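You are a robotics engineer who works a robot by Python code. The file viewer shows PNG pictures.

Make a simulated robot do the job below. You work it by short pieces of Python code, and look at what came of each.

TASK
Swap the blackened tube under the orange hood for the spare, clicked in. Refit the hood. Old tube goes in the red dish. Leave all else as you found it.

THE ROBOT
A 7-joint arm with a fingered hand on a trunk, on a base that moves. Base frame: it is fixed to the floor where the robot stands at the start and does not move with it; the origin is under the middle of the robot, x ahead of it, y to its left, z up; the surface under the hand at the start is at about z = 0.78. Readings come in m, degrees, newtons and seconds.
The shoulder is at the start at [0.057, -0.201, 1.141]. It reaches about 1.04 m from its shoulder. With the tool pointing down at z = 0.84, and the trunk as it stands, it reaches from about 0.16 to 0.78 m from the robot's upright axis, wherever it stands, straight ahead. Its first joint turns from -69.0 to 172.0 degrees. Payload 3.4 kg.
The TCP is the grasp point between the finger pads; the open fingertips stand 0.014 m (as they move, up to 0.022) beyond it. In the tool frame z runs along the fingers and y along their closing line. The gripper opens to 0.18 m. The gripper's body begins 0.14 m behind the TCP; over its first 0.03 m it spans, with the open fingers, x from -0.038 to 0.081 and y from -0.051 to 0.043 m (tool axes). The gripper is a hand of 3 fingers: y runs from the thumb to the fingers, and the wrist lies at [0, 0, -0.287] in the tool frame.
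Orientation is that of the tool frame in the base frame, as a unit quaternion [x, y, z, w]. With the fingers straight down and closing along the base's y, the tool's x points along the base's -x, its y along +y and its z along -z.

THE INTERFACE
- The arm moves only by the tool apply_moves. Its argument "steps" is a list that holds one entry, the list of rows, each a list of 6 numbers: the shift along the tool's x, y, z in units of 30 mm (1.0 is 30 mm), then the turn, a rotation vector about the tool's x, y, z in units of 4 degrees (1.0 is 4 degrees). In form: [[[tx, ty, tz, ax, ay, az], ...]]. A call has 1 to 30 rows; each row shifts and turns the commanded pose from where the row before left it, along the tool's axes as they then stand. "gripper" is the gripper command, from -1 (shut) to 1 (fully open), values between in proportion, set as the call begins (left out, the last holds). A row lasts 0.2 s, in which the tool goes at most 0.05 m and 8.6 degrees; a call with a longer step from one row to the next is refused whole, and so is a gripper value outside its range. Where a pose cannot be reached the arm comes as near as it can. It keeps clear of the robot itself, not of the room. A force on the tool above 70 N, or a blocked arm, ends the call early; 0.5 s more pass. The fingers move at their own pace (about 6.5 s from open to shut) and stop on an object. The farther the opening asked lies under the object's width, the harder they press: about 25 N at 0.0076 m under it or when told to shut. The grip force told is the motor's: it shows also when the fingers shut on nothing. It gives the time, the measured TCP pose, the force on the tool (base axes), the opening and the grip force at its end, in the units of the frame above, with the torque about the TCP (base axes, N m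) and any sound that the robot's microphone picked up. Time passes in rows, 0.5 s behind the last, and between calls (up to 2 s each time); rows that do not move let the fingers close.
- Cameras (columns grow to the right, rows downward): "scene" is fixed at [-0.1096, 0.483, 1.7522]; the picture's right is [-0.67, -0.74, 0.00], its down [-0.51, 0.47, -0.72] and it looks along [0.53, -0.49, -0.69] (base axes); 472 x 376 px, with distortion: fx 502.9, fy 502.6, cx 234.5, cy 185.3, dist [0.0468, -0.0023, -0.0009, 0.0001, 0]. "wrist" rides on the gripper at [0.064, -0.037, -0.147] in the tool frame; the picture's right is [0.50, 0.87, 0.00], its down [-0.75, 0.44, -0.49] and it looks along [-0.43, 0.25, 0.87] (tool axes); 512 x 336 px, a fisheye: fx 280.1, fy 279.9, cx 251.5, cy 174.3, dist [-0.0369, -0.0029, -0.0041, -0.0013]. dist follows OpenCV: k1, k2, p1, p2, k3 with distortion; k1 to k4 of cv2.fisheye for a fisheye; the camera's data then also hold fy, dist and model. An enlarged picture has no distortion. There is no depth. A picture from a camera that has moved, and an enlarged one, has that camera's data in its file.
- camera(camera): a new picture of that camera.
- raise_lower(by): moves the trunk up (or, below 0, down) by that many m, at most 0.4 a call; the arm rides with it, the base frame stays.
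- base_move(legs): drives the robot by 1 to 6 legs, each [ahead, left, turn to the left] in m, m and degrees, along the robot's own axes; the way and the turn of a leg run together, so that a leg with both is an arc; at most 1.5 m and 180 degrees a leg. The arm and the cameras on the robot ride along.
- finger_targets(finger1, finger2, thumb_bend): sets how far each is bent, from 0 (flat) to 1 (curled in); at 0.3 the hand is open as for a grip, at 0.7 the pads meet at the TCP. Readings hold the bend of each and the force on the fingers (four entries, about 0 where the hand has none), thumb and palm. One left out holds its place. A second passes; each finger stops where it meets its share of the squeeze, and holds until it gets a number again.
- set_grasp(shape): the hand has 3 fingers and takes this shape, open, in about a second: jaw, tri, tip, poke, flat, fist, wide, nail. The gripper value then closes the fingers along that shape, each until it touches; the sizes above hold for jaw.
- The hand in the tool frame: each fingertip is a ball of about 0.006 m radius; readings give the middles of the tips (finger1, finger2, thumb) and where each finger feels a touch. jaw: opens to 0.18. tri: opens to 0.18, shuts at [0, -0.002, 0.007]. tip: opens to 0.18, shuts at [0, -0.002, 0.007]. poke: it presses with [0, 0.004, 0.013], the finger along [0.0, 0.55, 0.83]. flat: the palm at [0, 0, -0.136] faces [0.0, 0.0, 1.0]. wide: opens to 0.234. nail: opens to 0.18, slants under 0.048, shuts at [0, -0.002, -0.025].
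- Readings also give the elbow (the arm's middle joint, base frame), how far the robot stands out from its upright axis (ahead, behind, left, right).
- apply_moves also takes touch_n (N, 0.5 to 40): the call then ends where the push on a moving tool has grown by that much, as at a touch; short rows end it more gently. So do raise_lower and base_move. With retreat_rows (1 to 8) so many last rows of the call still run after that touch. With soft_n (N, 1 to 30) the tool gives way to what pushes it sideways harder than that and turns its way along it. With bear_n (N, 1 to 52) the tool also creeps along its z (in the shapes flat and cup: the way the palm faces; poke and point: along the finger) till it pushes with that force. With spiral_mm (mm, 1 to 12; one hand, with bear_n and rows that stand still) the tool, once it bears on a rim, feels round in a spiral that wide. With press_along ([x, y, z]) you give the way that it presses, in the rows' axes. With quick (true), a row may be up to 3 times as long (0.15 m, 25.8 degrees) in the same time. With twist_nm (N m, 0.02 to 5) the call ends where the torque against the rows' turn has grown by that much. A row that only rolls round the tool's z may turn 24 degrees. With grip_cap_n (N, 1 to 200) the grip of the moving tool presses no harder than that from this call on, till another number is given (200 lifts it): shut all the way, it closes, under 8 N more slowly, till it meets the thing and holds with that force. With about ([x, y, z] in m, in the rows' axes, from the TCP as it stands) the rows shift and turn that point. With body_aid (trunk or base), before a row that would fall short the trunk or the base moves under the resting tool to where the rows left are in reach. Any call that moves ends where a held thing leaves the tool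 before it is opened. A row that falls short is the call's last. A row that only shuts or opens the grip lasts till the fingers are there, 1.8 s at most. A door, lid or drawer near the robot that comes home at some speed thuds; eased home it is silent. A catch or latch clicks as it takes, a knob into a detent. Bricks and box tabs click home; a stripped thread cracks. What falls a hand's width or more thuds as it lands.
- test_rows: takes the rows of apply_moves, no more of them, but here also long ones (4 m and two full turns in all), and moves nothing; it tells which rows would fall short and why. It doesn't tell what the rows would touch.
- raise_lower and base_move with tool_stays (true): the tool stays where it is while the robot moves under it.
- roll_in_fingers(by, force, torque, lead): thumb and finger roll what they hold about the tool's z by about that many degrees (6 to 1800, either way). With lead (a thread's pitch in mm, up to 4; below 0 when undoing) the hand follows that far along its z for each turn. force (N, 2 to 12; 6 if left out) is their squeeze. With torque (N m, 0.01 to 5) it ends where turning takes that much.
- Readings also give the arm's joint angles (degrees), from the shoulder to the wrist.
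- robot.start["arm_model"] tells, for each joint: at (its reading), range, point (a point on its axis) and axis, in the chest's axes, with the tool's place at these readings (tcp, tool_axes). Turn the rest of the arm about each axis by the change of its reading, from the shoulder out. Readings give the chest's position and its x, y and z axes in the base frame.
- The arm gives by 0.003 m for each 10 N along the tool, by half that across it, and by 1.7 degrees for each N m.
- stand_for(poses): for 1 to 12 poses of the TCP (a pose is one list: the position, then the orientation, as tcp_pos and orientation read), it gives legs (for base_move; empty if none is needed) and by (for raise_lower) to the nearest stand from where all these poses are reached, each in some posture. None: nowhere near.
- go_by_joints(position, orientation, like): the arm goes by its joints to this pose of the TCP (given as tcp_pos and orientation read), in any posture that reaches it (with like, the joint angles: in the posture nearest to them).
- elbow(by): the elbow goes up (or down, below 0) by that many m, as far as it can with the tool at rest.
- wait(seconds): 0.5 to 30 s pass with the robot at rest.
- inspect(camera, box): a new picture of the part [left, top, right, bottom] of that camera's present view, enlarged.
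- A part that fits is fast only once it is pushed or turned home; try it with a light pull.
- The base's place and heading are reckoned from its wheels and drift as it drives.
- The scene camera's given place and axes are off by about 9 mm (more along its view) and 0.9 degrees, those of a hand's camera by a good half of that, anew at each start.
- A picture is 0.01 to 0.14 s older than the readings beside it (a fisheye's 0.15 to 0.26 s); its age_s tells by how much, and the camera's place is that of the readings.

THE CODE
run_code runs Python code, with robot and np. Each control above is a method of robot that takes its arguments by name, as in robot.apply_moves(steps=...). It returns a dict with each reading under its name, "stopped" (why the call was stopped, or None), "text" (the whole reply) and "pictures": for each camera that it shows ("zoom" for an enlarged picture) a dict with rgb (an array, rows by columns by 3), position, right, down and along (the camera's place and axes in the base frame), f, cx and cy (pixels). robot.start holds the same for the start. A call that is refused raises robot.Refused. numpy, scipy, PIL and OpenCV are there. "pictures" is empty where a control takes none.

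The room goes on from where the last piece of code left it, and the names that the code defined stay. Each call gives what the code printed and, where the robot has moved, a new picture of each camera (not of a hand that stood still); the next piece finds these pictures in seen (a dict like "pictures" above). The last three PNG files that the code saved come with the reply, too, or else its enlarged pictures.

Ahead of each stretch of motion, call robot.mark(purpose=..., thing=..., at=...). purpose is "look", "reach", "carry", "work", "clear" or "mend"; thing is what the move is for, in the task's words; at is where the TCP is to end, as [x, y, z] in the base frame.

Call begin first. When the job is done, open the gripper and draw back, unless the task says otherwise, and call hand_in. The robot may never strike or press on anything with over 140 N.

Request:
begin()

```text
The code runs in /workdir/runs/start0.
clock: 0.0
tcp_pos: [0.5131, -0.1111, 1.0132]
orientation: [-0.001, 1.0, 0.001, 0.001]
wrist_force: [0.0, -0.2, 0.0]
ft_torque: [0.03, 0.01, -0.03]
grip_width: 0.1798
finger_force: 0.0
shape: jaw
bend: [0.3, 0.3, 0.3]
finger forces: [0.0, 0.0, 0.0, 0.0, 0.1, 0.0]
fingertips: [[0.0835, 0.0484, 0.0078], [-0.0832, 0.0485, 0.0069], [0.0006, -0.0959, 0.0074]]
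joint angles: [96.5, 36.1, -64.2, 97.2, -87.5, 115.3, 151.5]
elbow: [0.3837, -0.4044, 1.1525]
trunk travel left (down, up): [-0.249, 0.293]
robot x, y, heading: [0.002, -0.0009, -0.1]
stands out: [0.625, 0.255, 0.237, 0.492]
chest position: [0.0423, -0.0051, 1.1426]
chest axes: [[0.9917, 0.0005, -0.1286], [0.0, 1.0, 0.0038], [0.1286, -0.0037, 0.9917]]
at 0 s; pictures: scene, wrist
```

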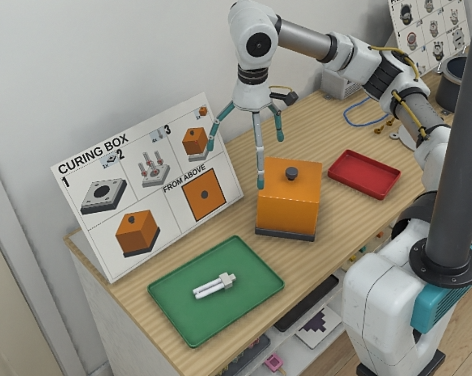

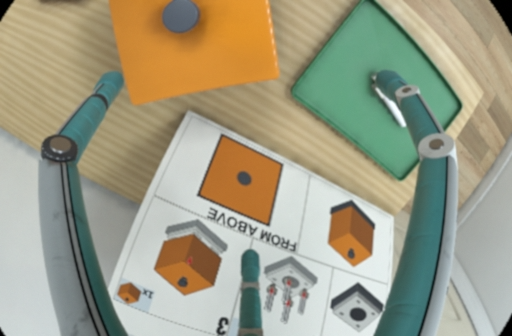

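```python
import json
print({k:(v if k not in('pictures','text') else None) for k,v in robot.start.items()})
for c,p in robot.start['pictures'].items(): print(c,{k:v for k,v in p.items() if k!='rgb'})
a=robot.inspect(camera='scene',box=[45,85,250,285])
b=robot.inspect(camera='scene',box=[240,145,340,245])
c=robot.inspect(camera='scene',box=[180,255,250,315])
for z in (a,b,c): print({k:(v if k!='rgb' else v.shape) for k,v in z['pictures']['zoom'].items()})
```

```text
{'stopped': None, 'text': None, 'clock': 0.0, 'tcp_pos': [0.5131, -0.1111, 1.0132], 'orientation': [-0.001, 1.0, 0.001, 0.001], 'wrist_force': [0.0, -0.2, 0.0], 'ft_torque': [0.03, 0.01, -0.03], 'grip_width': 0.1798, 'finger_force': 0.0, 'shape': 'jaw', 'bend': [0.3, 0.3, 0.3], 'finger forces': [0.0, 0.0, 0.0, 0.0, 0.1, 0.0], 'fingertips': [[0.0835, 0.0484, 0.0078], [-0.0832, 0.0485, 0.0069], [0.0006, -0.0959, 0.0074]], 'joint angles': [96.5, 36.1, -64.2, 97.2, -87.5, 115.3, 151.5], 'elbow': [0.3837, -0.4044, 1.1525], 'trunk travel left (down, up)': [-0.249, 0.293], 'robot x, y, heading': [0.002, -0.0009, -0.1], 'stands out': [0.625, 0.255, 0.237, 0.492], 'chest position': [0.0423, -0.0051, 1.1426], 'chest axes': [[0.9917, 0.0005, -0.1286], [0.0, 1.0, 0.0038], [0.1286, -0.0037, 0.9917]], 'pictures': None, 'arm_model': {'at': [96.46, 36.13, -64.16, 97.25, -87.45, 115.33, 151.51], 'range': [[-66.0, 170.0], [-23.0, 147.0], [-147.0, 147.0], [2.0, 144.0], [-164.0, 164.0], [-115.0, 115.0], [-172.0, 172.0]], 'point': [[0.0154, -0.1218, 0.0006], [0.0154, -0.1967, 0.0009], [0.1079, -0.2647, 0.012], [0.3392, -0.4002, 0.0537], [0.409, -0.3254, 0.1129], [0.4409, -0.1012, 0.2199], [0.4482, -0.1016, 0.1654]], 'axis': [[-0.0005, -1.0, 0.0037], [0.1164, -0.0038, -0.9932], [0.8019, -0.5896, 0.0962], [-0.3601, -0.3486, 0.8653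], [0.3717, 0.7972, 0.4758], [-0.8708, 0.477, -0.1189], [0.1318, -0.0065, -0.9913]], 'slides': [False, False, False, False, False, False, False], 'tcp': [0.4788, -0.1031, -0.0648], 'tool_axes': [[-0.9913, 0.0, -0.1318], [0.0009, 1.0, -0.0064], [0.1318, -0.0065, -0.9913]]}}
scene {'position': array([-0.1096,  0.483 ,  1.7522]), 'right': array([-0.6747, -0.7381,  0.    ]), 'down': array([-0.5114,  0.4675, -0.7211]), 'along': array([ 0.5322, -0.4865, -0.6929]), 'f': 502.9, 'cx': 234.5, 'cy': 185.3, 'fy': 502.6, 'dist': array([ 0.0468, -0.0023, -0.0009,  0.0001,  0.    ]), 'model': 'radial', 'age_s': 0.046}
wrist {'position': array([ 0.4486, -0.1472,  1.1606]), 'right': array([-0.4998,  0.8661,  0.002 ]), 'down': array([0.754 , 0.4339, 0.493 ]), 'along': array([ 0.4262,  0.248 , -0.87  ]), 'f': 280.1, 'cx': 251.5, 'cy': 174.3, 'fy': 279.9, 'dist': array([-0.0369, -0.0029, -0.0041, -0.0013]), 'model': 'fisheye', 'age_s': 0.234}
{'position': array([-0.1096,  0.483 ,  1.7522]), 'right': array([-0.6747, -0.7381,  0.    ]), 'down': array([-0.5114,  0.4675, -0.7211]), 'along': array([ 0.5322, -0.4865, -0.6929]), 'f': 947.6, 'cx': 398.7, 'cy': 188.5, 'age_s': 0.046, 'rgb': (376, 472, 3)}
{'position': array([-0.1096,  0.483 ,  1.7522]), 'right': array([-0.6747, -0.7381,  0.    ]), 'down': array([-0.5114,  0.4675, -0.7211]), 'along': array([ 0.5322, -0.4865, -0.6929]), 'f': 1892.1, 'cx': 27.6, 'cy': 151.6, 'age_s': 0.046, 'rgb': (376, 472, 3)}
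{'position': array([-0.1096,  0.483 ,  1.7522]), 'right': array([-0.6747, -0.7381,  0.    ]), 'down': array([-0.5114,  0.4675, -0.7211]), 'along': array([ 0.5322, -0.4865, -0.6929]), 'f': 3166.3, 'cx': 358.5, 'cy': -438.9, 'age_s': 0.046, 'rgb': (376, 472, 3)}
at 0 s; pictures: 002_zoom.png, 003_zoom.png, 004_zoom.png
```

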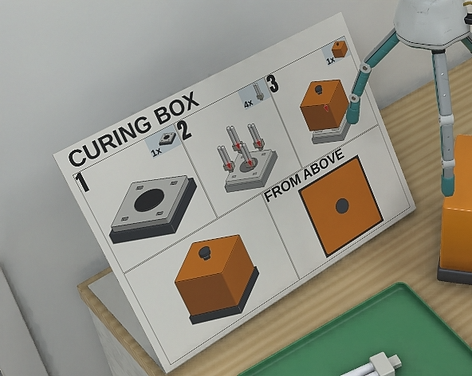

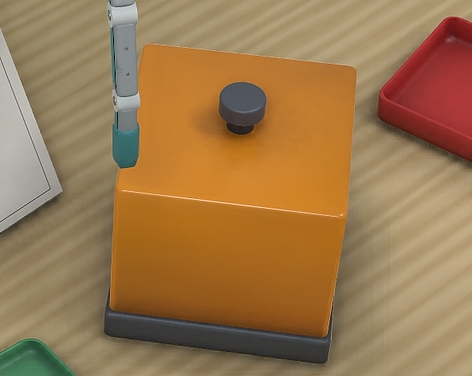

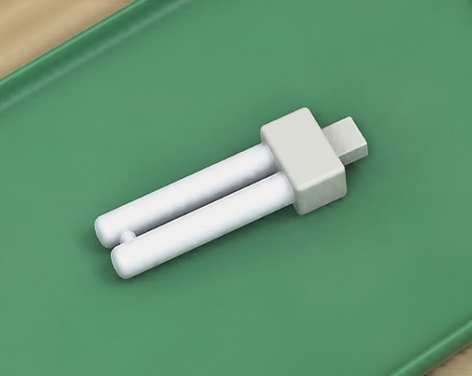

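```python
zs_hood=b['pictures']['zoom']; zs_tube=c['pictures']['zoom']
a=robot.inspect(camera='scene',box=[125,120,185,195])
b=robot.inspect(camera='scene',box=[70,160,140,220])
c=robot.inspect(camera='wrist',box=[240,235,400,336])
```

```text
at 0 s; pictures: 005_zoom.png, 006_zoom.png, 007_zoom.png
```

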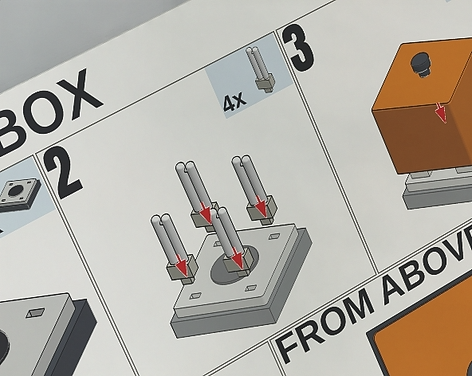

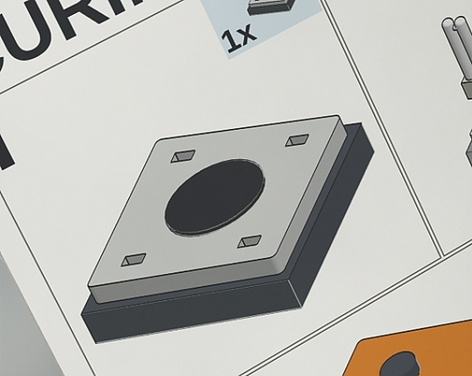

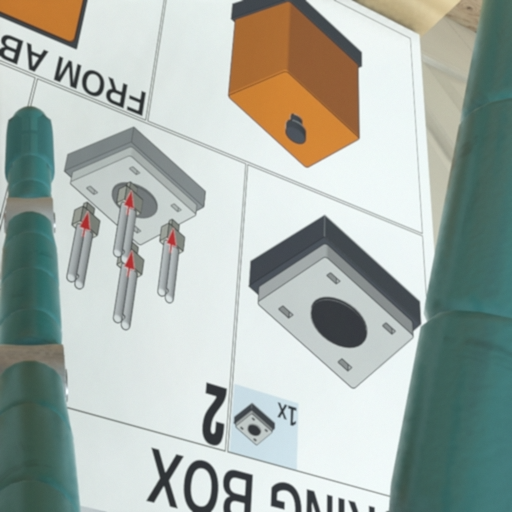

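```python
import cv2
from PIL import Image, ImageDraw
from scipy.spatial.transform import Rotation as Rot
np.set_printoptions(precision=4,suppress=True,linewidth=150)
def camR(p): return np.array([p['right'],p['down'],p['along']]).T
def Kof(p): return np.array([[p['f'],0,p['cx']],[0,p.get('fy',p['f']),p['cy']],[0,0,1.]])
def ray(p,u,v):
    K=Kof(p); pt=np.array([[[u,v]]],float)
    m=p.get('model')
    if m=='fisheye': n=cv2.fisheye.undistortPoints(pt,K,np.array(p['dist'],float))[0,0]
    elif m=='radial': n=cv2.undistortPoints(pt,K,np.array(p['dist'],float))[0,0]
    else: n=np.array([(u-p['cx'])/p['f'],(v-p['cy'])/K[1,1]])
    d=camR(p)@np.array([n[0],n[1],1.]); return np.array(p['position'],float),d/np.linalg.norm(d)
def onz(p,u,v,z):
    o,d=ray(p,u,v); return o+d*(z-o[2])/d[2]
def proj(p,X):
    X=np.atleast_2d(np.array(X,float)); Xc=(X-p['position'])@camR(p); K=Kof(p); m=p.get('model')
    if m=='fisheye': r=cv2.fisheye.projectPoints(Xc[:,None,:],np.zeros(3),np.zeros(3),K,np.array(p['dist'],float))[0][:,0]
    elif m=='radial': r=cv2.projectPoints(Xc,np.zeros(3),np.zeros(3),K,np.array(p['dist'],float))[0][:,0]
    else: r=(Xc@K.T); r=r[:,:2]/r[:,2:]
    return r
def tri(*obs):
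    A=np.zeros((3,3));b=np.zeros(3);rs=[]
    for p,u,v in obs:
        o,d=ray(p,u,v);M=np.eye(3)-np.outer(d,d);A+=M;b+=M@o;rs.append((o,M))
    X=np.linalg.solve(A,b); return X,[round(float(np.linalg.norm(M@(X-o))),4) for o,M in rs]
def zoom(cam,box): return robot.inspect(camera=cam,box=[float(x) for x in box])['pictures']['zoom']
def save(p,name,s=2,pts=None,grid=0):
    im=Image.fromarray(p['rgb']); im=im.resize((im.width*s,im.height*s),Image.BICUBIC); d=ImageDraw.Draw(im)
    if pts is not None:
        for u,v in pts:
            x=(u+.5)*s;y=(v+.5)*s; d.line([x-5,y,x+5,y],fill=(255,0,255)); d.line([x,y-5,x,y+5],fill=(255,0,255))
    im.save(name)
S0=robot.start['pictures']['scene'];W0=robot.start['pictures']['wrist']
zw_hood=zoom('wrist',[100,0,290,120])
zw_tube=zoom('wrist',[340,50,440,150])
save(zw_hood,'a.png');save(zw_tube,'b.png');save(S0,'c.png',3)
for z in (zw_hood,zw_tube): print({k:(v if k!='rgb' else v.shape) for k,v in z.items()})
print(tri((zs_hood,243,96),(W0,180.5,15.5)))
print(tri((zs_hood,144,44),(W0,132,104)))
print(tri((zs_hood,118,189),(W0,278,77)))
```

```text
{'position': array([ 0.4486, -0.1472,  1.1606]), 'right': array([-0.4998,  0.8661,  0.002 ]), 'down': array([0.754 , 0.4339, 0.493 ]), 'along': array([ 0.4262,  0.248 , -0.87  ]), 'f': 562.3, 'cx': 420.0, 'cy': 553.4, 'age_s': 0.234, 'rgb': (512, 512, 3)}
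{'position': array([ 0.4486, -0.1472,  1.1606]), 'right': array([-0.4998,  0.8661,  0.002 ]), 'down': array([0.754 , 0.4339, 0.493 ]), 'along': array([ 0.4262,  0.248 , -0.87  ]), 'f': 877.5, 'cx': -288.8, 'cy': 559.5, 'age_s': 0.234, 'rgb': (512, 512, 3)}
(array([ 0.4553, -0.2055,  0.9527]), [0.0084, 0.0084])
(array([ 0.5424, -0.2104,  0.941 ]), [0.0051, 0.0051])
(array([ 0.4662, -0.1116,  0.9285]), [0.0056, 0.0056])
at 0 s; pictures: a.png, b.png, c.png
```

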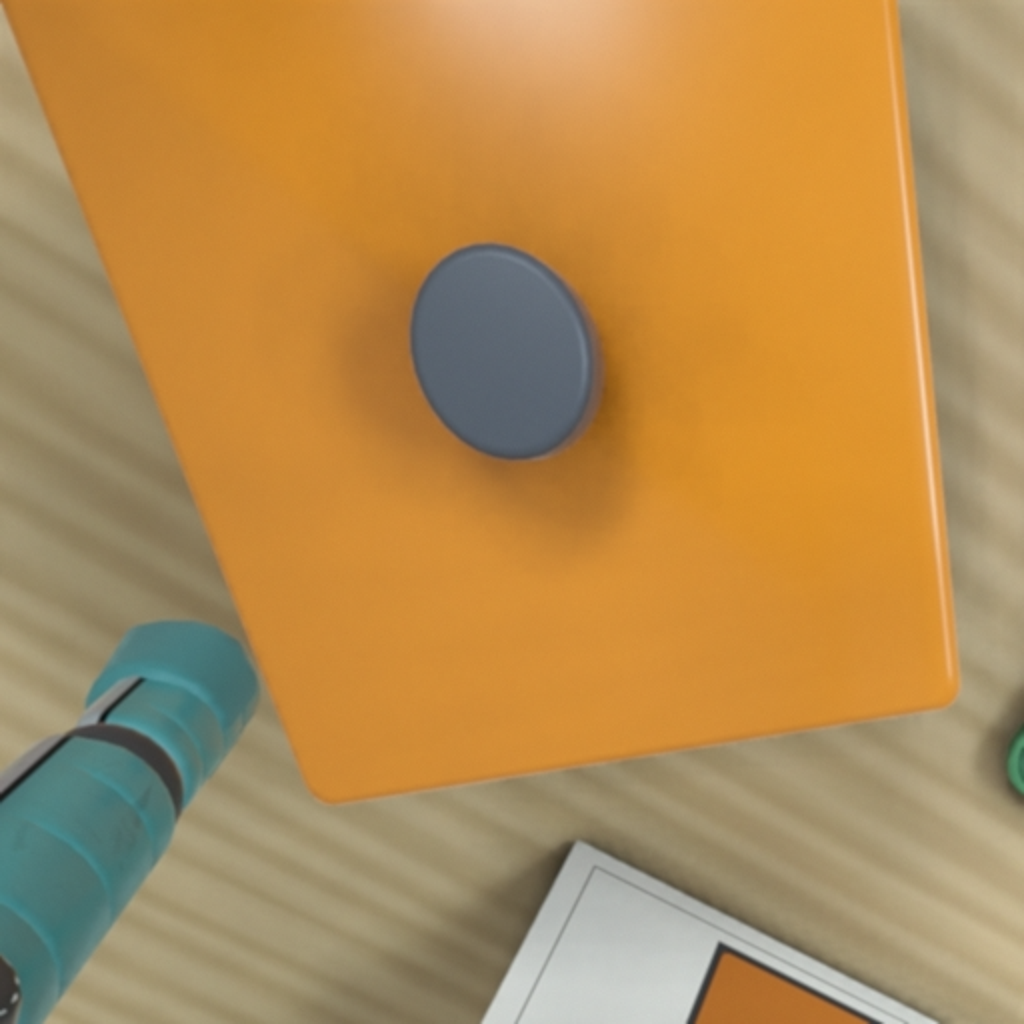

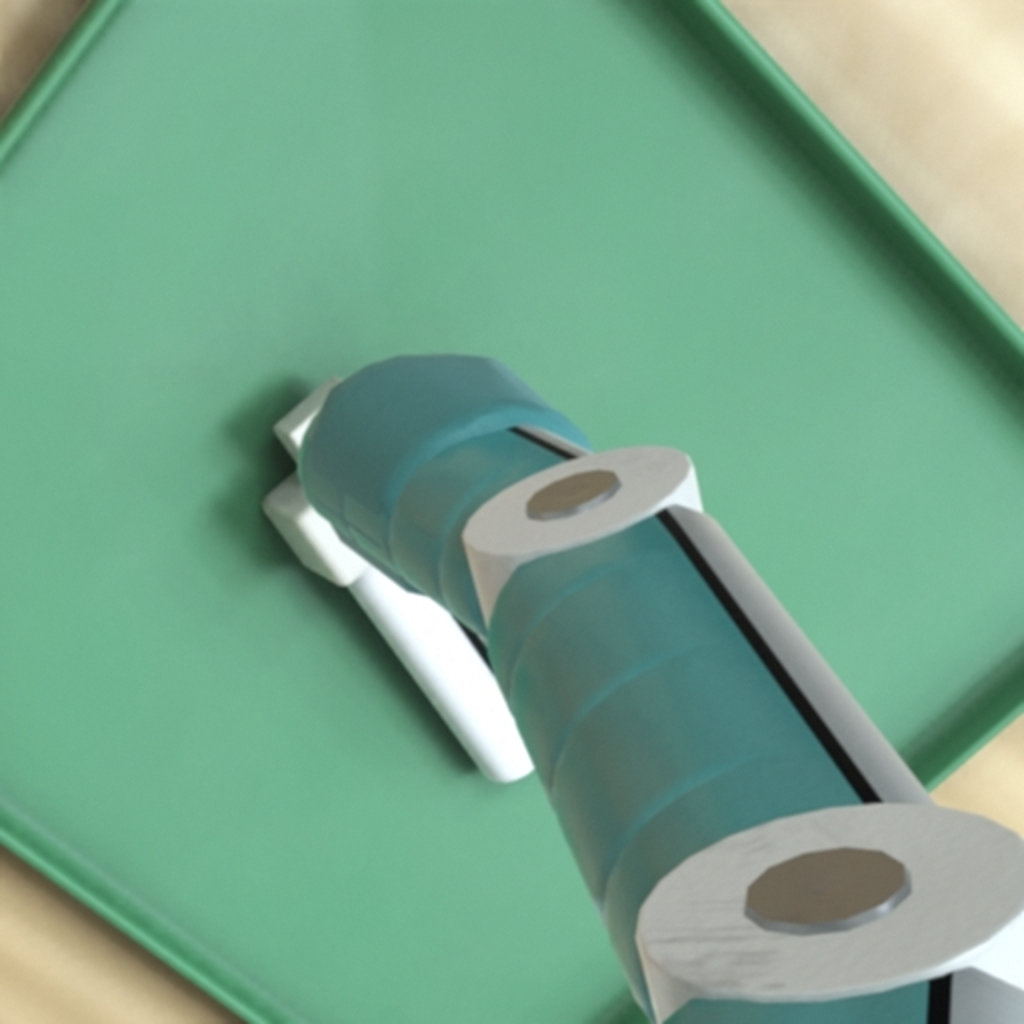

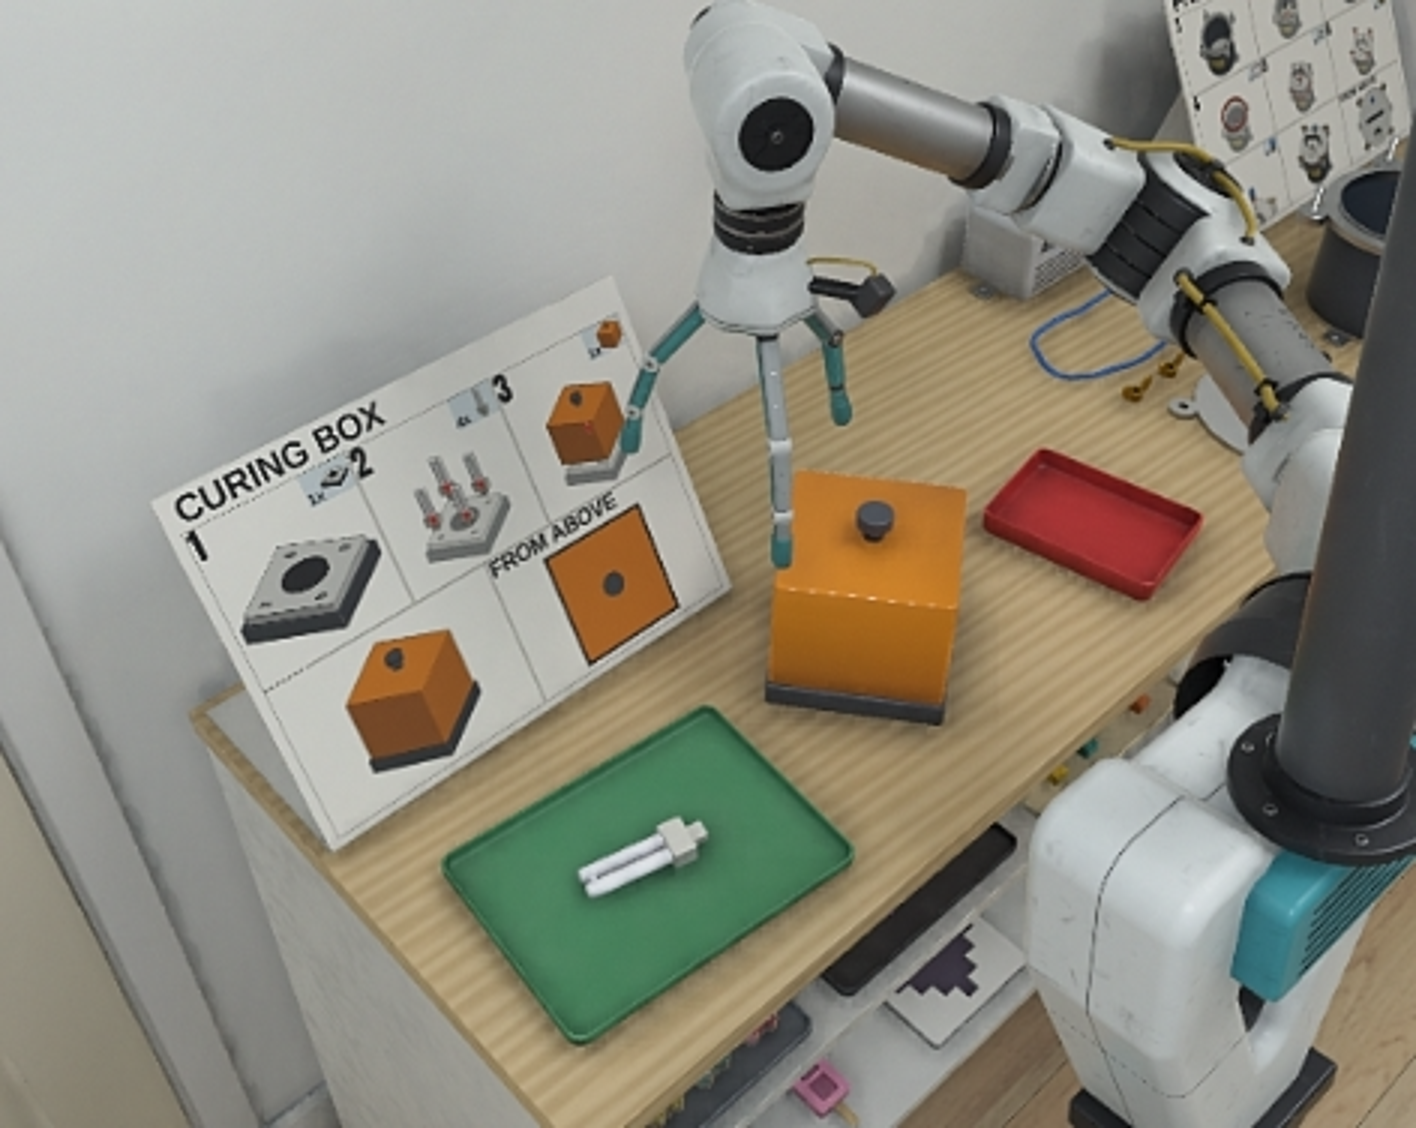

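```python
st=robot.start
def pose(r): return np.array(r['tcp_pos']),Rot.from_quat(r['orientation'])
P,R=pose(st)
tips=P+R.apply(st['fingertips']); print(tips)
z1=zoom('scene',[195,105,295,195]); save(z1,'a.png',2,proj(z1,tips)); print(proj(z1,tips))
save(W0,'b.png',3,proj(W0,tips))
z2=zoom('scene',[140,225,295,355]); save(z2,'c.png',2)
```

```text
[[ 0.4295 -0.0629  1.0053]
 [ 0.5962 -0.0624  1.0066]
 [ 0.5127 -0.207   1.0056]]
[[268.9901 350.7979]
 [ 58.1471 193.449 ]
 [350.8713 153.658 ]]
at 0 s; pictures: a.png, b.png, c.png
```

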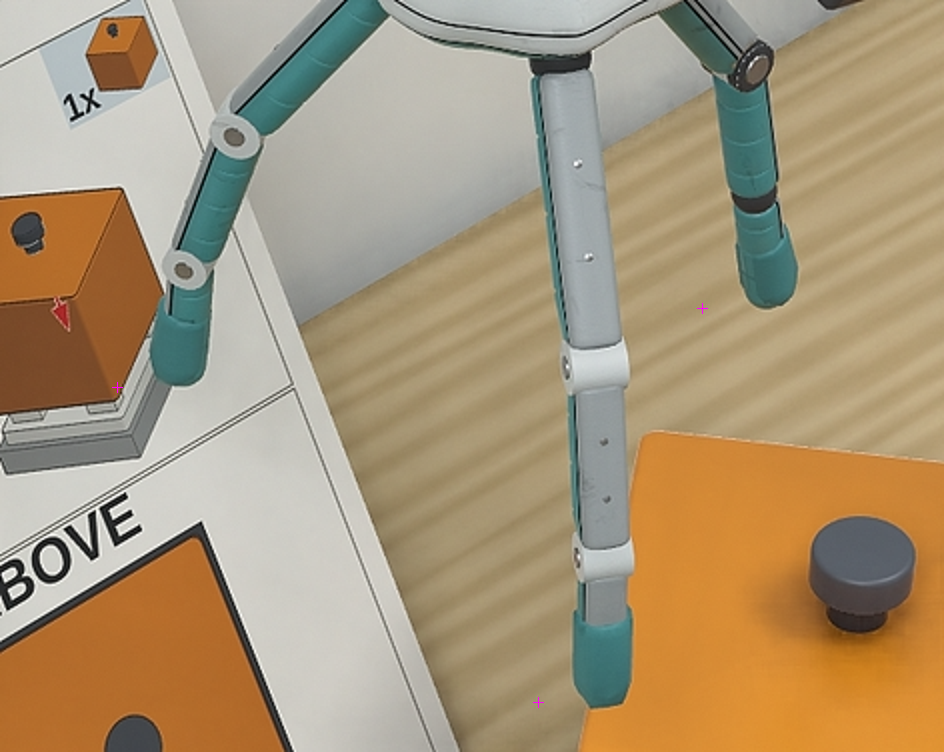

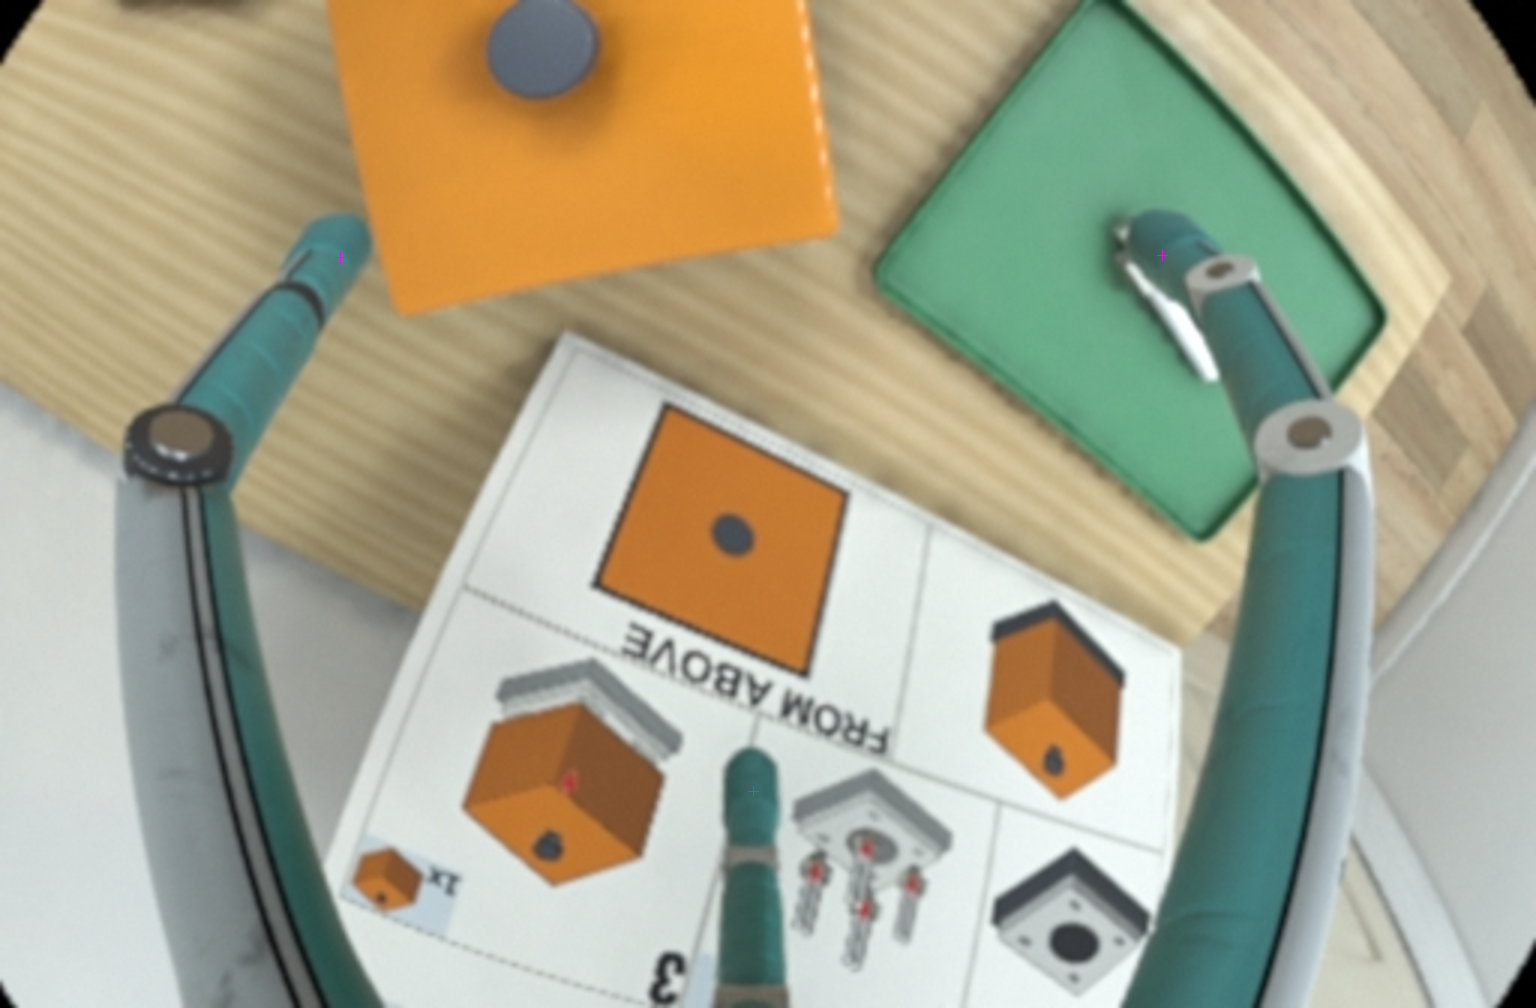

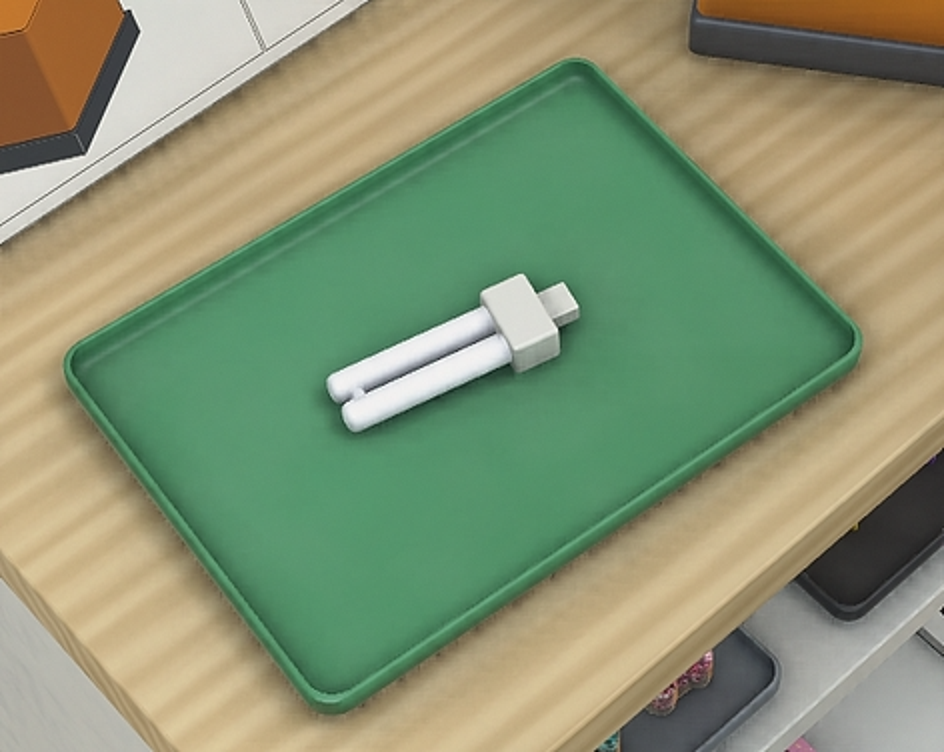

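```python
zw_card=zoom('wrist',[180,100,400,280]); save(zw_card,'a.png',2,proj(zw_card,tips))
zs_card=zoom('scene',[105,155,250,290]); save(zs_card,'b.png',3)
save(zs_hood,'c.png',3)
print(proj(zw_hood,tips)*2+.5,proj(zw_tube,tips)*2+.5,proj(zw_card,tips)*2+.5)
```

```text
[[1466.2639  694.0568]
 [ 837.1002 1479.5779]
 [ 198.3489  695.0097]] [[  399.4389   474.6113]
 [ -582.4056  1700.4602]
 [-1579.2119   476.0984]] [[ 935.6397   18.2652]
 [ 307.7068  802.2497]
 [-329.7948   19.2163]]
at 0 s; pictures: a.png, b.png, c.png
```

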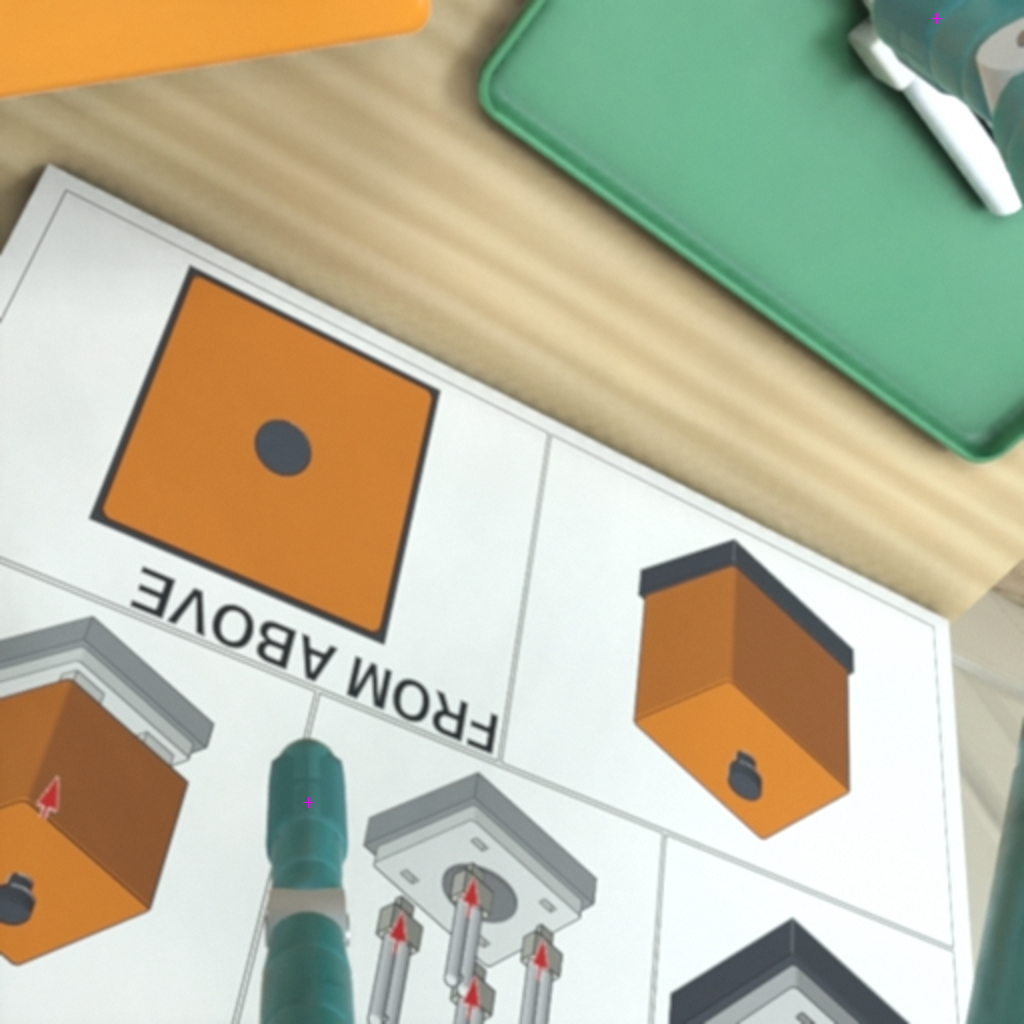

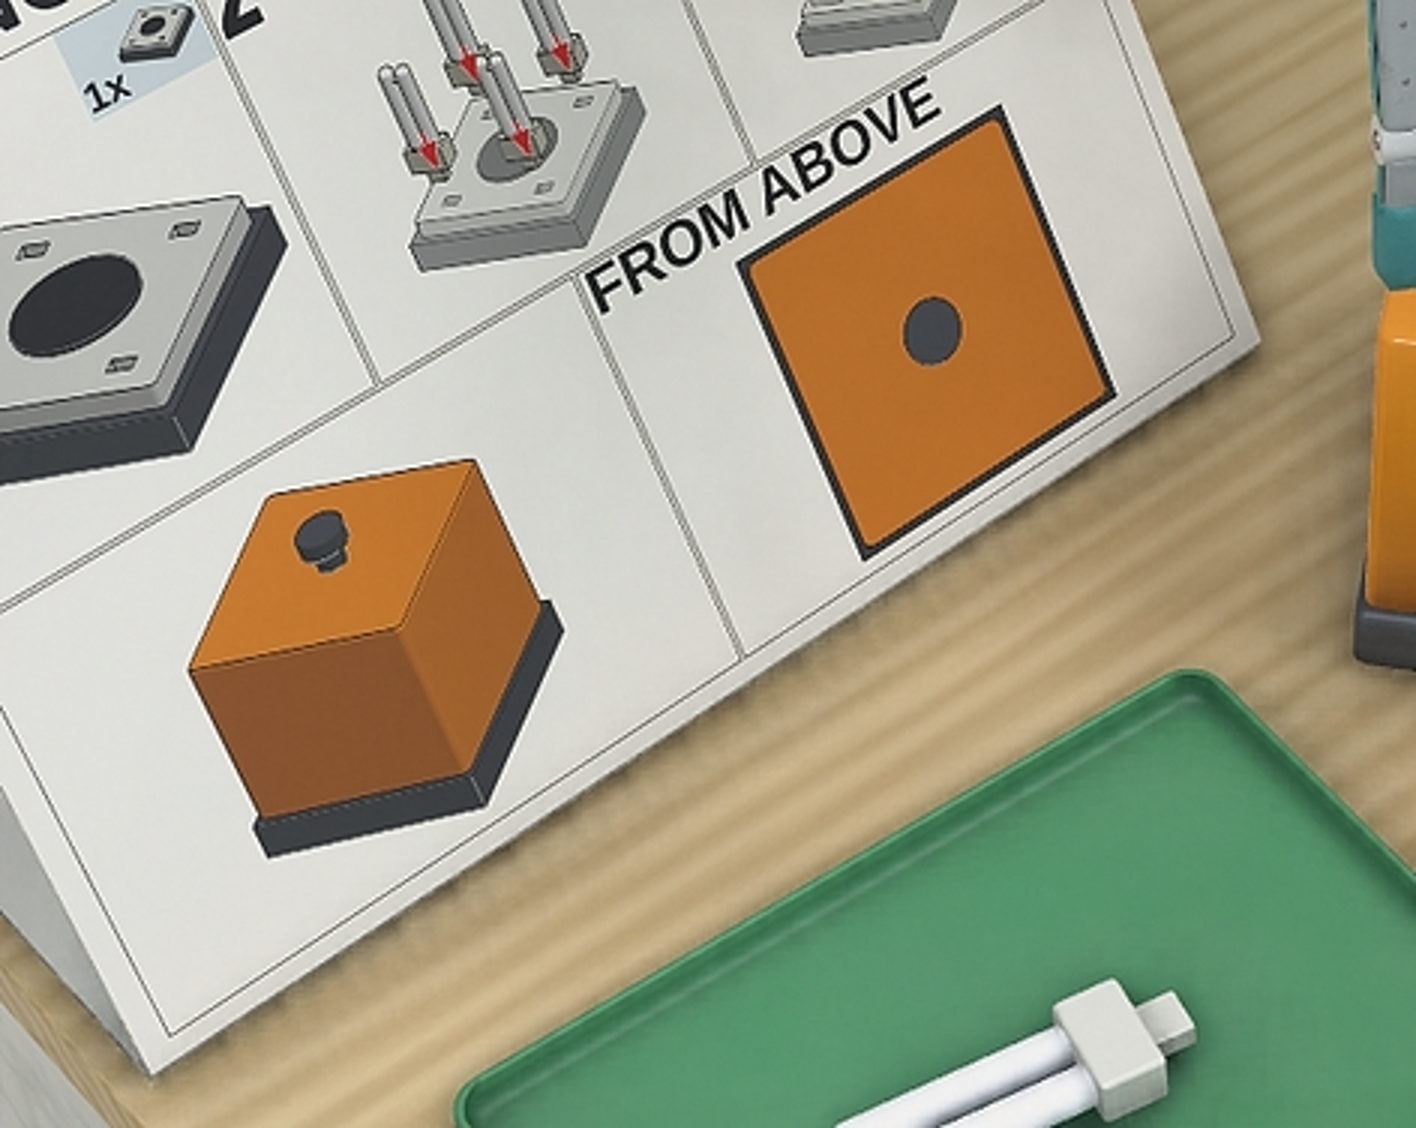

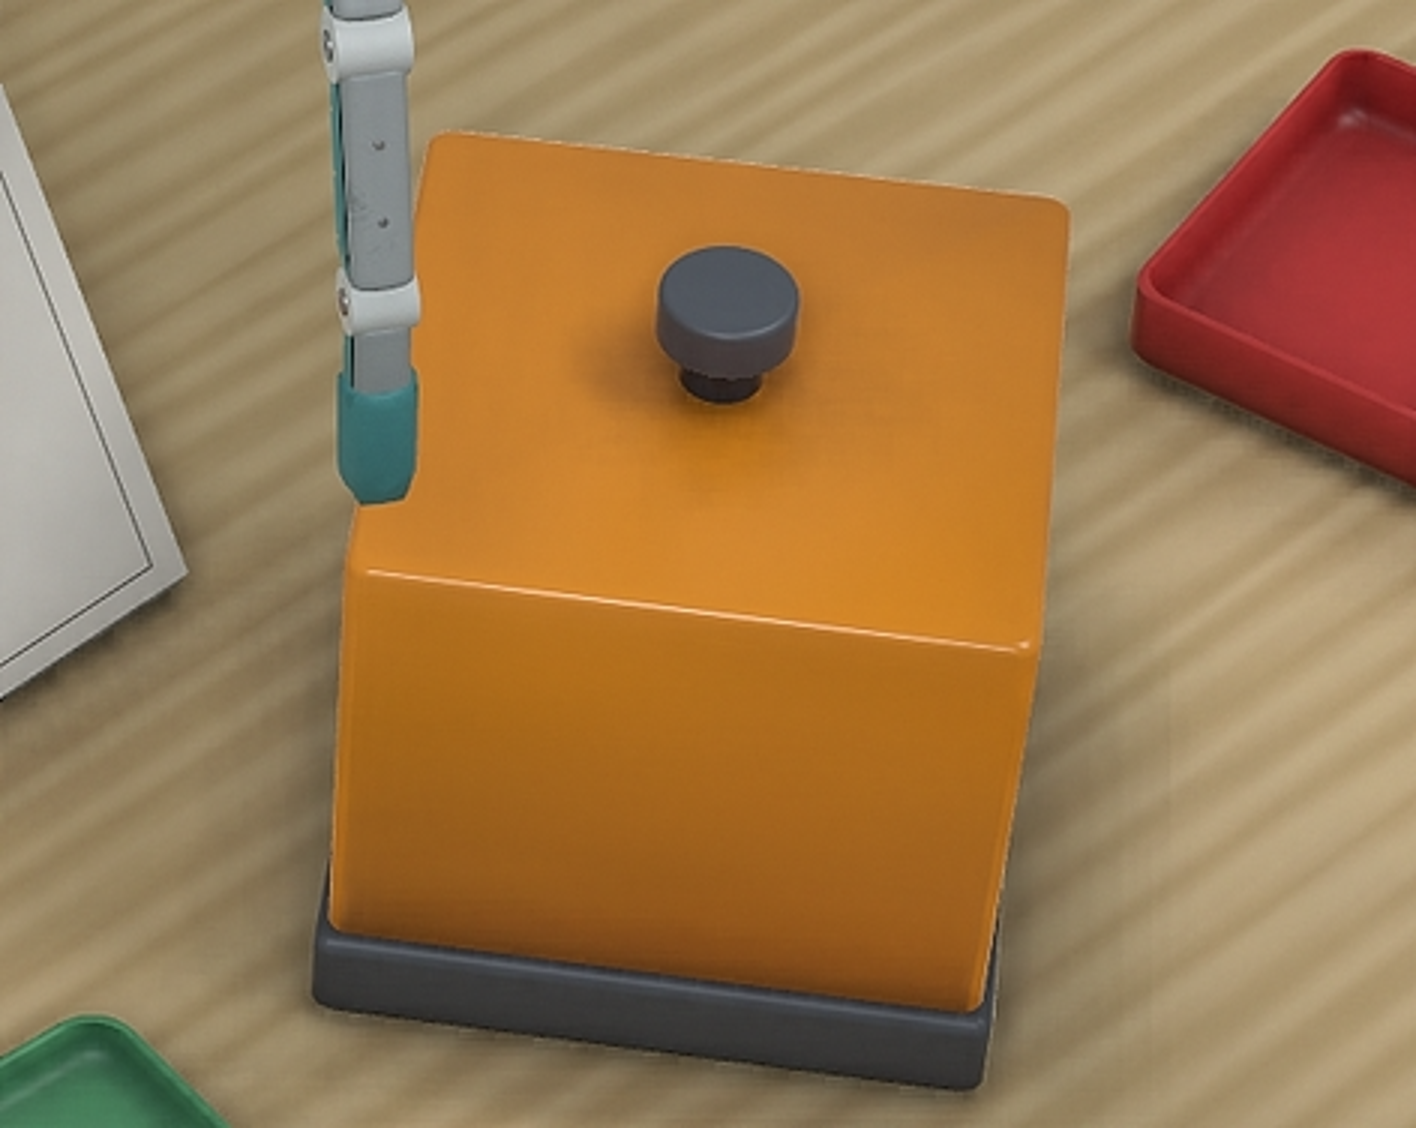

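```python
from scipy.optimize import least_squares
OBS=[] # (name, camtype, pic, u, v, sigma_px)
KNOWN={}
def px(x,y,s): return ((x+.5)/s-.5,(y+.5)/s-.5)
def ctype(p): return 's' if abs(p['position'][2]-1.7522)<1e-3 and abs(p['position'][0]+.1096)<1e-3 else 'w'
def add(p,s,d,sig=1.0):
    for n,(x,y) in d.items(): OBS.append((n,p,*px(x,y,s),sig))
CAL={'s':np.zeros(6),'w':np.zeros(6)}
def cor(p,c=None):
    c=CAL[ctype(p)] if c is None else c
    Rm=camR(p); U,_,Vt=np.linalg.svd(Rm); Rm=U@Vt
    q=dict(p); q['position']=np.array(p['position'])+Rm@c[3:6]; R2=Rm@Rot.from_rotvec(c[:3]).as_matrix()
    q['right'],q['down'],q['along']=R2.T; return q
def Tri(*obs): return tri(*[(cor(p),u,v) for p,u,v in obs])
def Onz(p,x,y,z,s=1): return onz(cor(p),*px(x,y,s),z)
def Proj(p,X): return proj(cor(p),X)
EXTRA=[]
def bundle(verbose=True):
    names=sorted({o[0] for o in OBS})
    X0=[]
    for n in names:
        if n in KNOWN: X0.append(KNOWN[n][0])
        else:
            ob=[(p,u,v) for m,p,u,v,_ in OBS if m==n]
            X0.append(Tri(*ob)[0] if len(ob)>1 else onz(cor(ob[0][0]),ob[0][1],ob[0][2],0.85))
    x0=np.concatenate([CAL['s'],CAL['w'],np.ravel(X0)])
    def res(x):
        c={'s':x[:6],'w':x[6:12]}; X=dict(zip(names,x[12:].reshape(-1,3))); r=[]; cache={}
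        for n,p,u,v,sg in OBS:
            if id(p) not in cache: cache[id(p)]=cor(p,c[ctype(p)])
            r+=list((proj(cache[id(p)],X[n])[0]-[u,v])/sg)
        r+=list(x[:3]/np.radians(.6))+list(x[3:6]/[.005,.005,.008])+list(x[6:9]/np.radians(.35))+list(x[9:12]/[.003,.003,.004])
        for n,(k,sg) in KNOWN.items():
            if n in X: r+=list((X[n]-k)/sg)
        for f in EXTRA: r+=list(f(X))
        return np.array(r)
    s=least_squares(res,x0,x_scale=0.001,loss='soft_l1',f_scale=2)
    CAL['s']=s.x[:6];CAL['w']=s.x[6:12]; X=dict(zip(names,s.x[12:].reshape(-1,3)))
    sd=np.sqrt(np.diag(np.linalg.pinv(s.jac.T@s.jac)))
    if verbose:
        for k,i in (('s',0),('w',6)): print(k,np.degrees(CAL[k][:3]),CAL[k][3:],'sd',np.degrees(sd[i:i+3]),sd[i+3:i+6])
        r=res(s.x)
        for j,n in enumerate(names): print(n,X[n],'sd',sd[12+3*j:15+3*j],[np.round(r[2*i:2*i+2]*o[4],1).tolist() for i,o in enumerate(OBS) if o[0]==n])
    return X
for i,n in enumerate(['f1','f2','th']): KNOWN[n+'_0']=(tips[i],0.001)
add(z1,2,{'f1_0':(602,682),'f2_0':(180,362),'th_0':(767,283)},2)
add(zw_tube,2,{'f1_0':(405,450)},6); add(zw_hood,2,{'th_0':(185,680)},5); add(zw_card,2,{'f2_0':(307,778)},4)
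add(zw_card,2,{'c1':(190,266),'c2':(440,391),'c3':(385,643),'c4':(90,517),'cc':(283,447),'c5':(66,190),'c6':(550,435),'c7':(934,627),'c8':(502,760),'c9':(665,835),'c10':(317,692),'c11':(635,721),'c12':(849,791),'c13':(764,839)},.7)
add(zs_card,3,{'c1':(1116,395),'c2':(864,560),'c3':(737,263),'c4':(1001,105),'cc':(932,331),'c5':(1233,335),'c6':(742,658),'c7':(171,1036),'c8':(577,275),'c9':(378,385),'c10':(756,166),'c11':(475,460),'c12':(189,668),'c13':(269,494)},.7)
add(zw_hood,2,{'knob':(502,351)},.7); add(zs_hood,3,{'knob':(729,291)},.7)
add(zw_hood,2,{'hA':(316,805),'hB':(958,705)},2); add(zs_hood,3,{'hA':(430,130),'hB':(348,567),'hC':(1038,653),'hD':(1072,198)},2)
EXTRA.append(lambda X:[(X['hA'][2]-X['hB'][2])/.0007,(X['hC'][2]-X['hB'][2])/.0007,(X['hD'][2]-X['hB'][2])/.0007,(X['c5'][2]-X['c7'][2])/.0005,(X['c9'][2]-X['c10'][2])/.0005])
X=bundle()
for a_,b_ in ('AB','BC','CD','DA'):
    d=X['h'+b_]-X['h'+a_]; print(np.linalg.norm(d),np.degrees(np.arctan2(d[1],d[0])))
print(np.mean([X['h'+k] for k in 'ABCD'],0))
for n,(x,y,z) in dict(d1=(1043,448,.80),d2=(1205,514,.80),d3=(1148,588,.80),d4=(982,515,.80),t1=(706,705,.79),t2=(857,850,.79),t3=(578,1040,.79),t4=(441,863,.79),e1=(555,1127,.78),e2=(1240,590,.78),e3=(192,715,.78),e4=(680,430,.78),e5=(960,268,.78),card1=(733,590,.78),card2=(335,853,.78),cord=(1035,345,.78),cord2=(1065,380,.78),scr=(1130,395,.78),box=(1025,298,.78),box2=(975,293,.78)).items(): print(n,Onz(S0,x,y,z,3))
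print(Onz(zs_hood,313,1003,.78,3),Onz(zs_hood,982,1092,.78,3))
```

```text
s [-0.3018 -0.6093 -0.6906] [-0.0041  0.0007  0.0048] sd [0.2081 0.2196 0.2618] [0.0044 0.0041 0.0066]
w [-0.6072  0.0794  0.1284] [-0.0002  0.001  -0.0011] sd [0.2865 0.2855 0.2293] [0.0013 0.0013 0.0013]
c1 [ 0.5963 -0.1093  0.7953] sd [0.0019 0.0013 0.0029] [[0.0, -0.1], [-0.1, -0.1]]
c10 [ 0.6577 -0.0236  0.9041] sd [0.0018 0.0012 0.0021] [[0.2, -0.3], [-0.2, -0.6]]
c11 [0.6383 0.0934 0.8751] sd [0.002  0.0016 0.0023] [[-0.0, 0.1], [0.0, 0.1]]
c12 [0.6325 0.1926 0.8668] sd [0.0023 0.0021 0.0025] [[-0.1, 0.2], [0.1, 0.2]]
c13 [0.6482 0.1519 0.8944] sd [0.0022 0.0019 0.0023] [[-0.1, 0.4], [0.3, 0.5]]
c2 [ 0.5942 -0.0067  0.7955] sd [0.0019 0.0013 0.0027] [[0.0, -0.2], [-0.1, -0.1]]
c3 [ 0.6451 -0.0056  0.8842] sd [0.0019 0.0012 0.0022] [[-0.0, 0.1], [0.1, 0.1]]
c4 [ 0.6472 -0.1082  0.884 ] sd [0.002  0.0012 0.0023] [[-0.0, 0.0], [0.0, 0.1]]
c5 [ 0.5948 -0.1578  0.7904] sd [0.0019 0.0015 0.003 ] [[-0.1, 0.1], [0.1, 0.2]]
c6 [0.5911 0.0422 0.7908] sd [0.002  0.0014 0.0028] [[0.0, -0.2], [-0.1, -0.1]]
c7 [0.587  0.2415 0.7903] sd [0.0025 0.0024 0.003 ] [[0.1, -0.2], [-0.1, -0.2]]
c8 [0.6543 0.0429 0.9037] sd [0.0019 0.0014 0.0021] [[-0.1, 0.3], [0.2, 0.3]]
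c9 [0.6555 0.1103 0.9041] sd [0.002  0.0017 0.0021] [[-0.0, -0.2], [-0.2, -0.1]]
cc [ 0.621  -0.0575  0.8394] sd [0.0019 0.0012 0.0025] [[-0.0, 0.1], [0.1, 0.1]]
f1_0 [ 0.4292 -0.0625  1.0054] sd [0.0008 0.0008 0.0009] [[-1.1, -0.7], [-2.4, -3.5]]
f2_0 [ 0.596  -0.0624  1.0061] sd [0.0009 0.0008 0.0009] [[-0.2, -0.9], [0.8, 0.7]]
hA [ 0.5627 -0.2121  0.917 ] sd [0.0017 0.0016 0.0022] [[0.3, 0.3], [0.7, -0.4]]
hB [ 0.4753 -0.1027  0.917 ] sd [0.0012 0.0012 0.0022] [[-0.2, -0.6], [-1.0, 0.1]]
hC [ 0.3644 -0.1913  0.917 ] sd [0.0021 0.0026 0.0023] [[0.0, -0.0]]
hD [ 0.4525 -0.3017  0.917 ] sd [0.0023 0.003  0.0023] [[0.0, -0.0]]
knob [ 0.4634 -0.2011  0.9427] sd [0.001  0.0012 0.0017] [[-0.0, -0.0], [-0.0, 0.0]]
th_0 [ 0.5131 -0.2074  1.0059] sd [0.0009 0.0009 0.0009] [[0.5, 0.0], [4.4, -0.5]]
0.14004537005852435 128.5907383484455
0.14200431645149902 -141.38201202321835
0.14123064704266755 -51.41332582248129
0.14201985508533055 39.096178066198235
[ 0.4637 -0.2019  0.917 ]
d1 [ 0.5218 -0.5116  0.8   ]
d2 [ 0.3619 -0.5488  0.8   ]
d3 [ 0.3378 -0.4307  0.8   ]
d4 [ 0.4972 -0.394   0.8   ]
t1 [ 0.5008 -0.0552  0.79  ]
t2 [ 0.3177 -0.046   0.79  ]
t3 [0.3356 0.2081 0.79  ]
t4 [0.517  0.1968 0.79  ]
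e1 [0.3017 0.2544 0.78  ]
e2 [ 0.2915 -0.5092  0.78  ]
e3 [0.7809 0.2644 0.78  ]
e4 [ 0.7951 -0.2811  0.78  ]
e5 [ 0.803  -0.7111  0.78  ]
card1 [ 0.5921 -0.1687  0.78  ]
card2 [0.5847 0.2489 0.78  ]
cord [ 0.6509 -0.6601  0.78  ]
cord2 [ 0.5906 -0.6357  0.78  ]
scr [ 0.5302 -0.6655  0.78  ]
box [ 0.715  -0.7201  0.78  ]
box2 [ 0.7584 -0.6861  0.78  ]
[ 0.4764 -0.1001  0.78  ] [ 0.3605 -0.1928  0.78  ]
at 0 s; pictures: none, as the robot has not moved
```

```python
from scipy.spatial.transform import Slerp
last=robot.start
def Rdown(yaw=0): return Rot.from_euler('z',yaw,degrees=True)*Rot.from_quat([0,1,0,0])
def mkrows(poses,start=None):
    P,R=pose(last) if start is None else start; rows=[]
    for p,r in poses:
        rows.append(list(R.inv().apply(np.array(p)-P)/.03)+list(np.degrees((R.inv()*r).as_rotvec())/4)); P,R=np.array(p,float),r
    return [[float(x) for x in r] for r in rows]
def seg(a,b,n=None,v=.025,w=6.,ease=False):
    (p0,r0),(p1,r1)=a,b; p0=np.array(p0,float);p1=np.array(p1,float)
    if n is None: n=max(1,int(np.ceil(max(np.linalg.norm(p1-p0)/v,np.degrees((r0.inv()*r1).magnitude())/w))))
    sl=Slerp([0,1],Rot.concatenate([r0,r1])); ts=np.arange(1,n+1)/n
    if ease: ts=np.clip(.5*ts+.5*(3*ts**2-2*ts**3),0,1)
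    return [(p0+(p1-p0)*t,sl(t)) for t in ts]
def path(wps,start=None,**k):
    a=pose(last) if start is None else start; out=[]
    for b in wps: out+=seg(a,b,**k); a=b
    return out
def show(r):
    for k in ('stopped','clock','tcp_pos','orientation','wrist_force','ft_torque','grip_width','finger_force','bend','finger forces','fingertips','joint angles','elbow'): print(k,r.get(k),end='; ')
    print()
    for k in r:
        if k not in robot.start: print('  +',k,r[k])
def go(poses,hold=0,quiet=False,start=None,**k):
    global last
    rows=mkrows(poses,start)+[[0.]*6]*hold
    for i in range(0,len(rows),30):
        last=robot.apply_moves(steps=[rows[i:i+30]],**k)
        if last['stopped']: break
    if not quiet: show(last)
    return last
def test(wps,start=None):
    r=robot.test_rows(steps=[mkrows(wps,start)]); print(r['text']); return r
KN=np.array([.4635,-.2014,.937])
R0=Rdown(0)
r=test([(KN+[0,0,.04],R0),(KN,R0),(KN+[0,0,.07],R0),(KN+[0,0,.14],R0),([.65,-.38,1.077],R0),([.65,-.38,.917],R0)])
print(robot.stand_for(poses=[list(map(float,p))+list(map(float,R0.as_quat())) for p in (KN,KN+[0,0,.14],[.65,-.38,1.077],[.65,-.38,.917])])['text'])
```

```text
every row is in reach
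fingertips at the last pose, as now bent (base frame): [[0.564, -0.331, 0.912], [0.73, -0.331, 0.912], [0.647, -0.475, 0.912]]
legs: [[0.075, 0.0, 0.0]]
by: 0.0
at 0 s; pictures: scene, wrist
```

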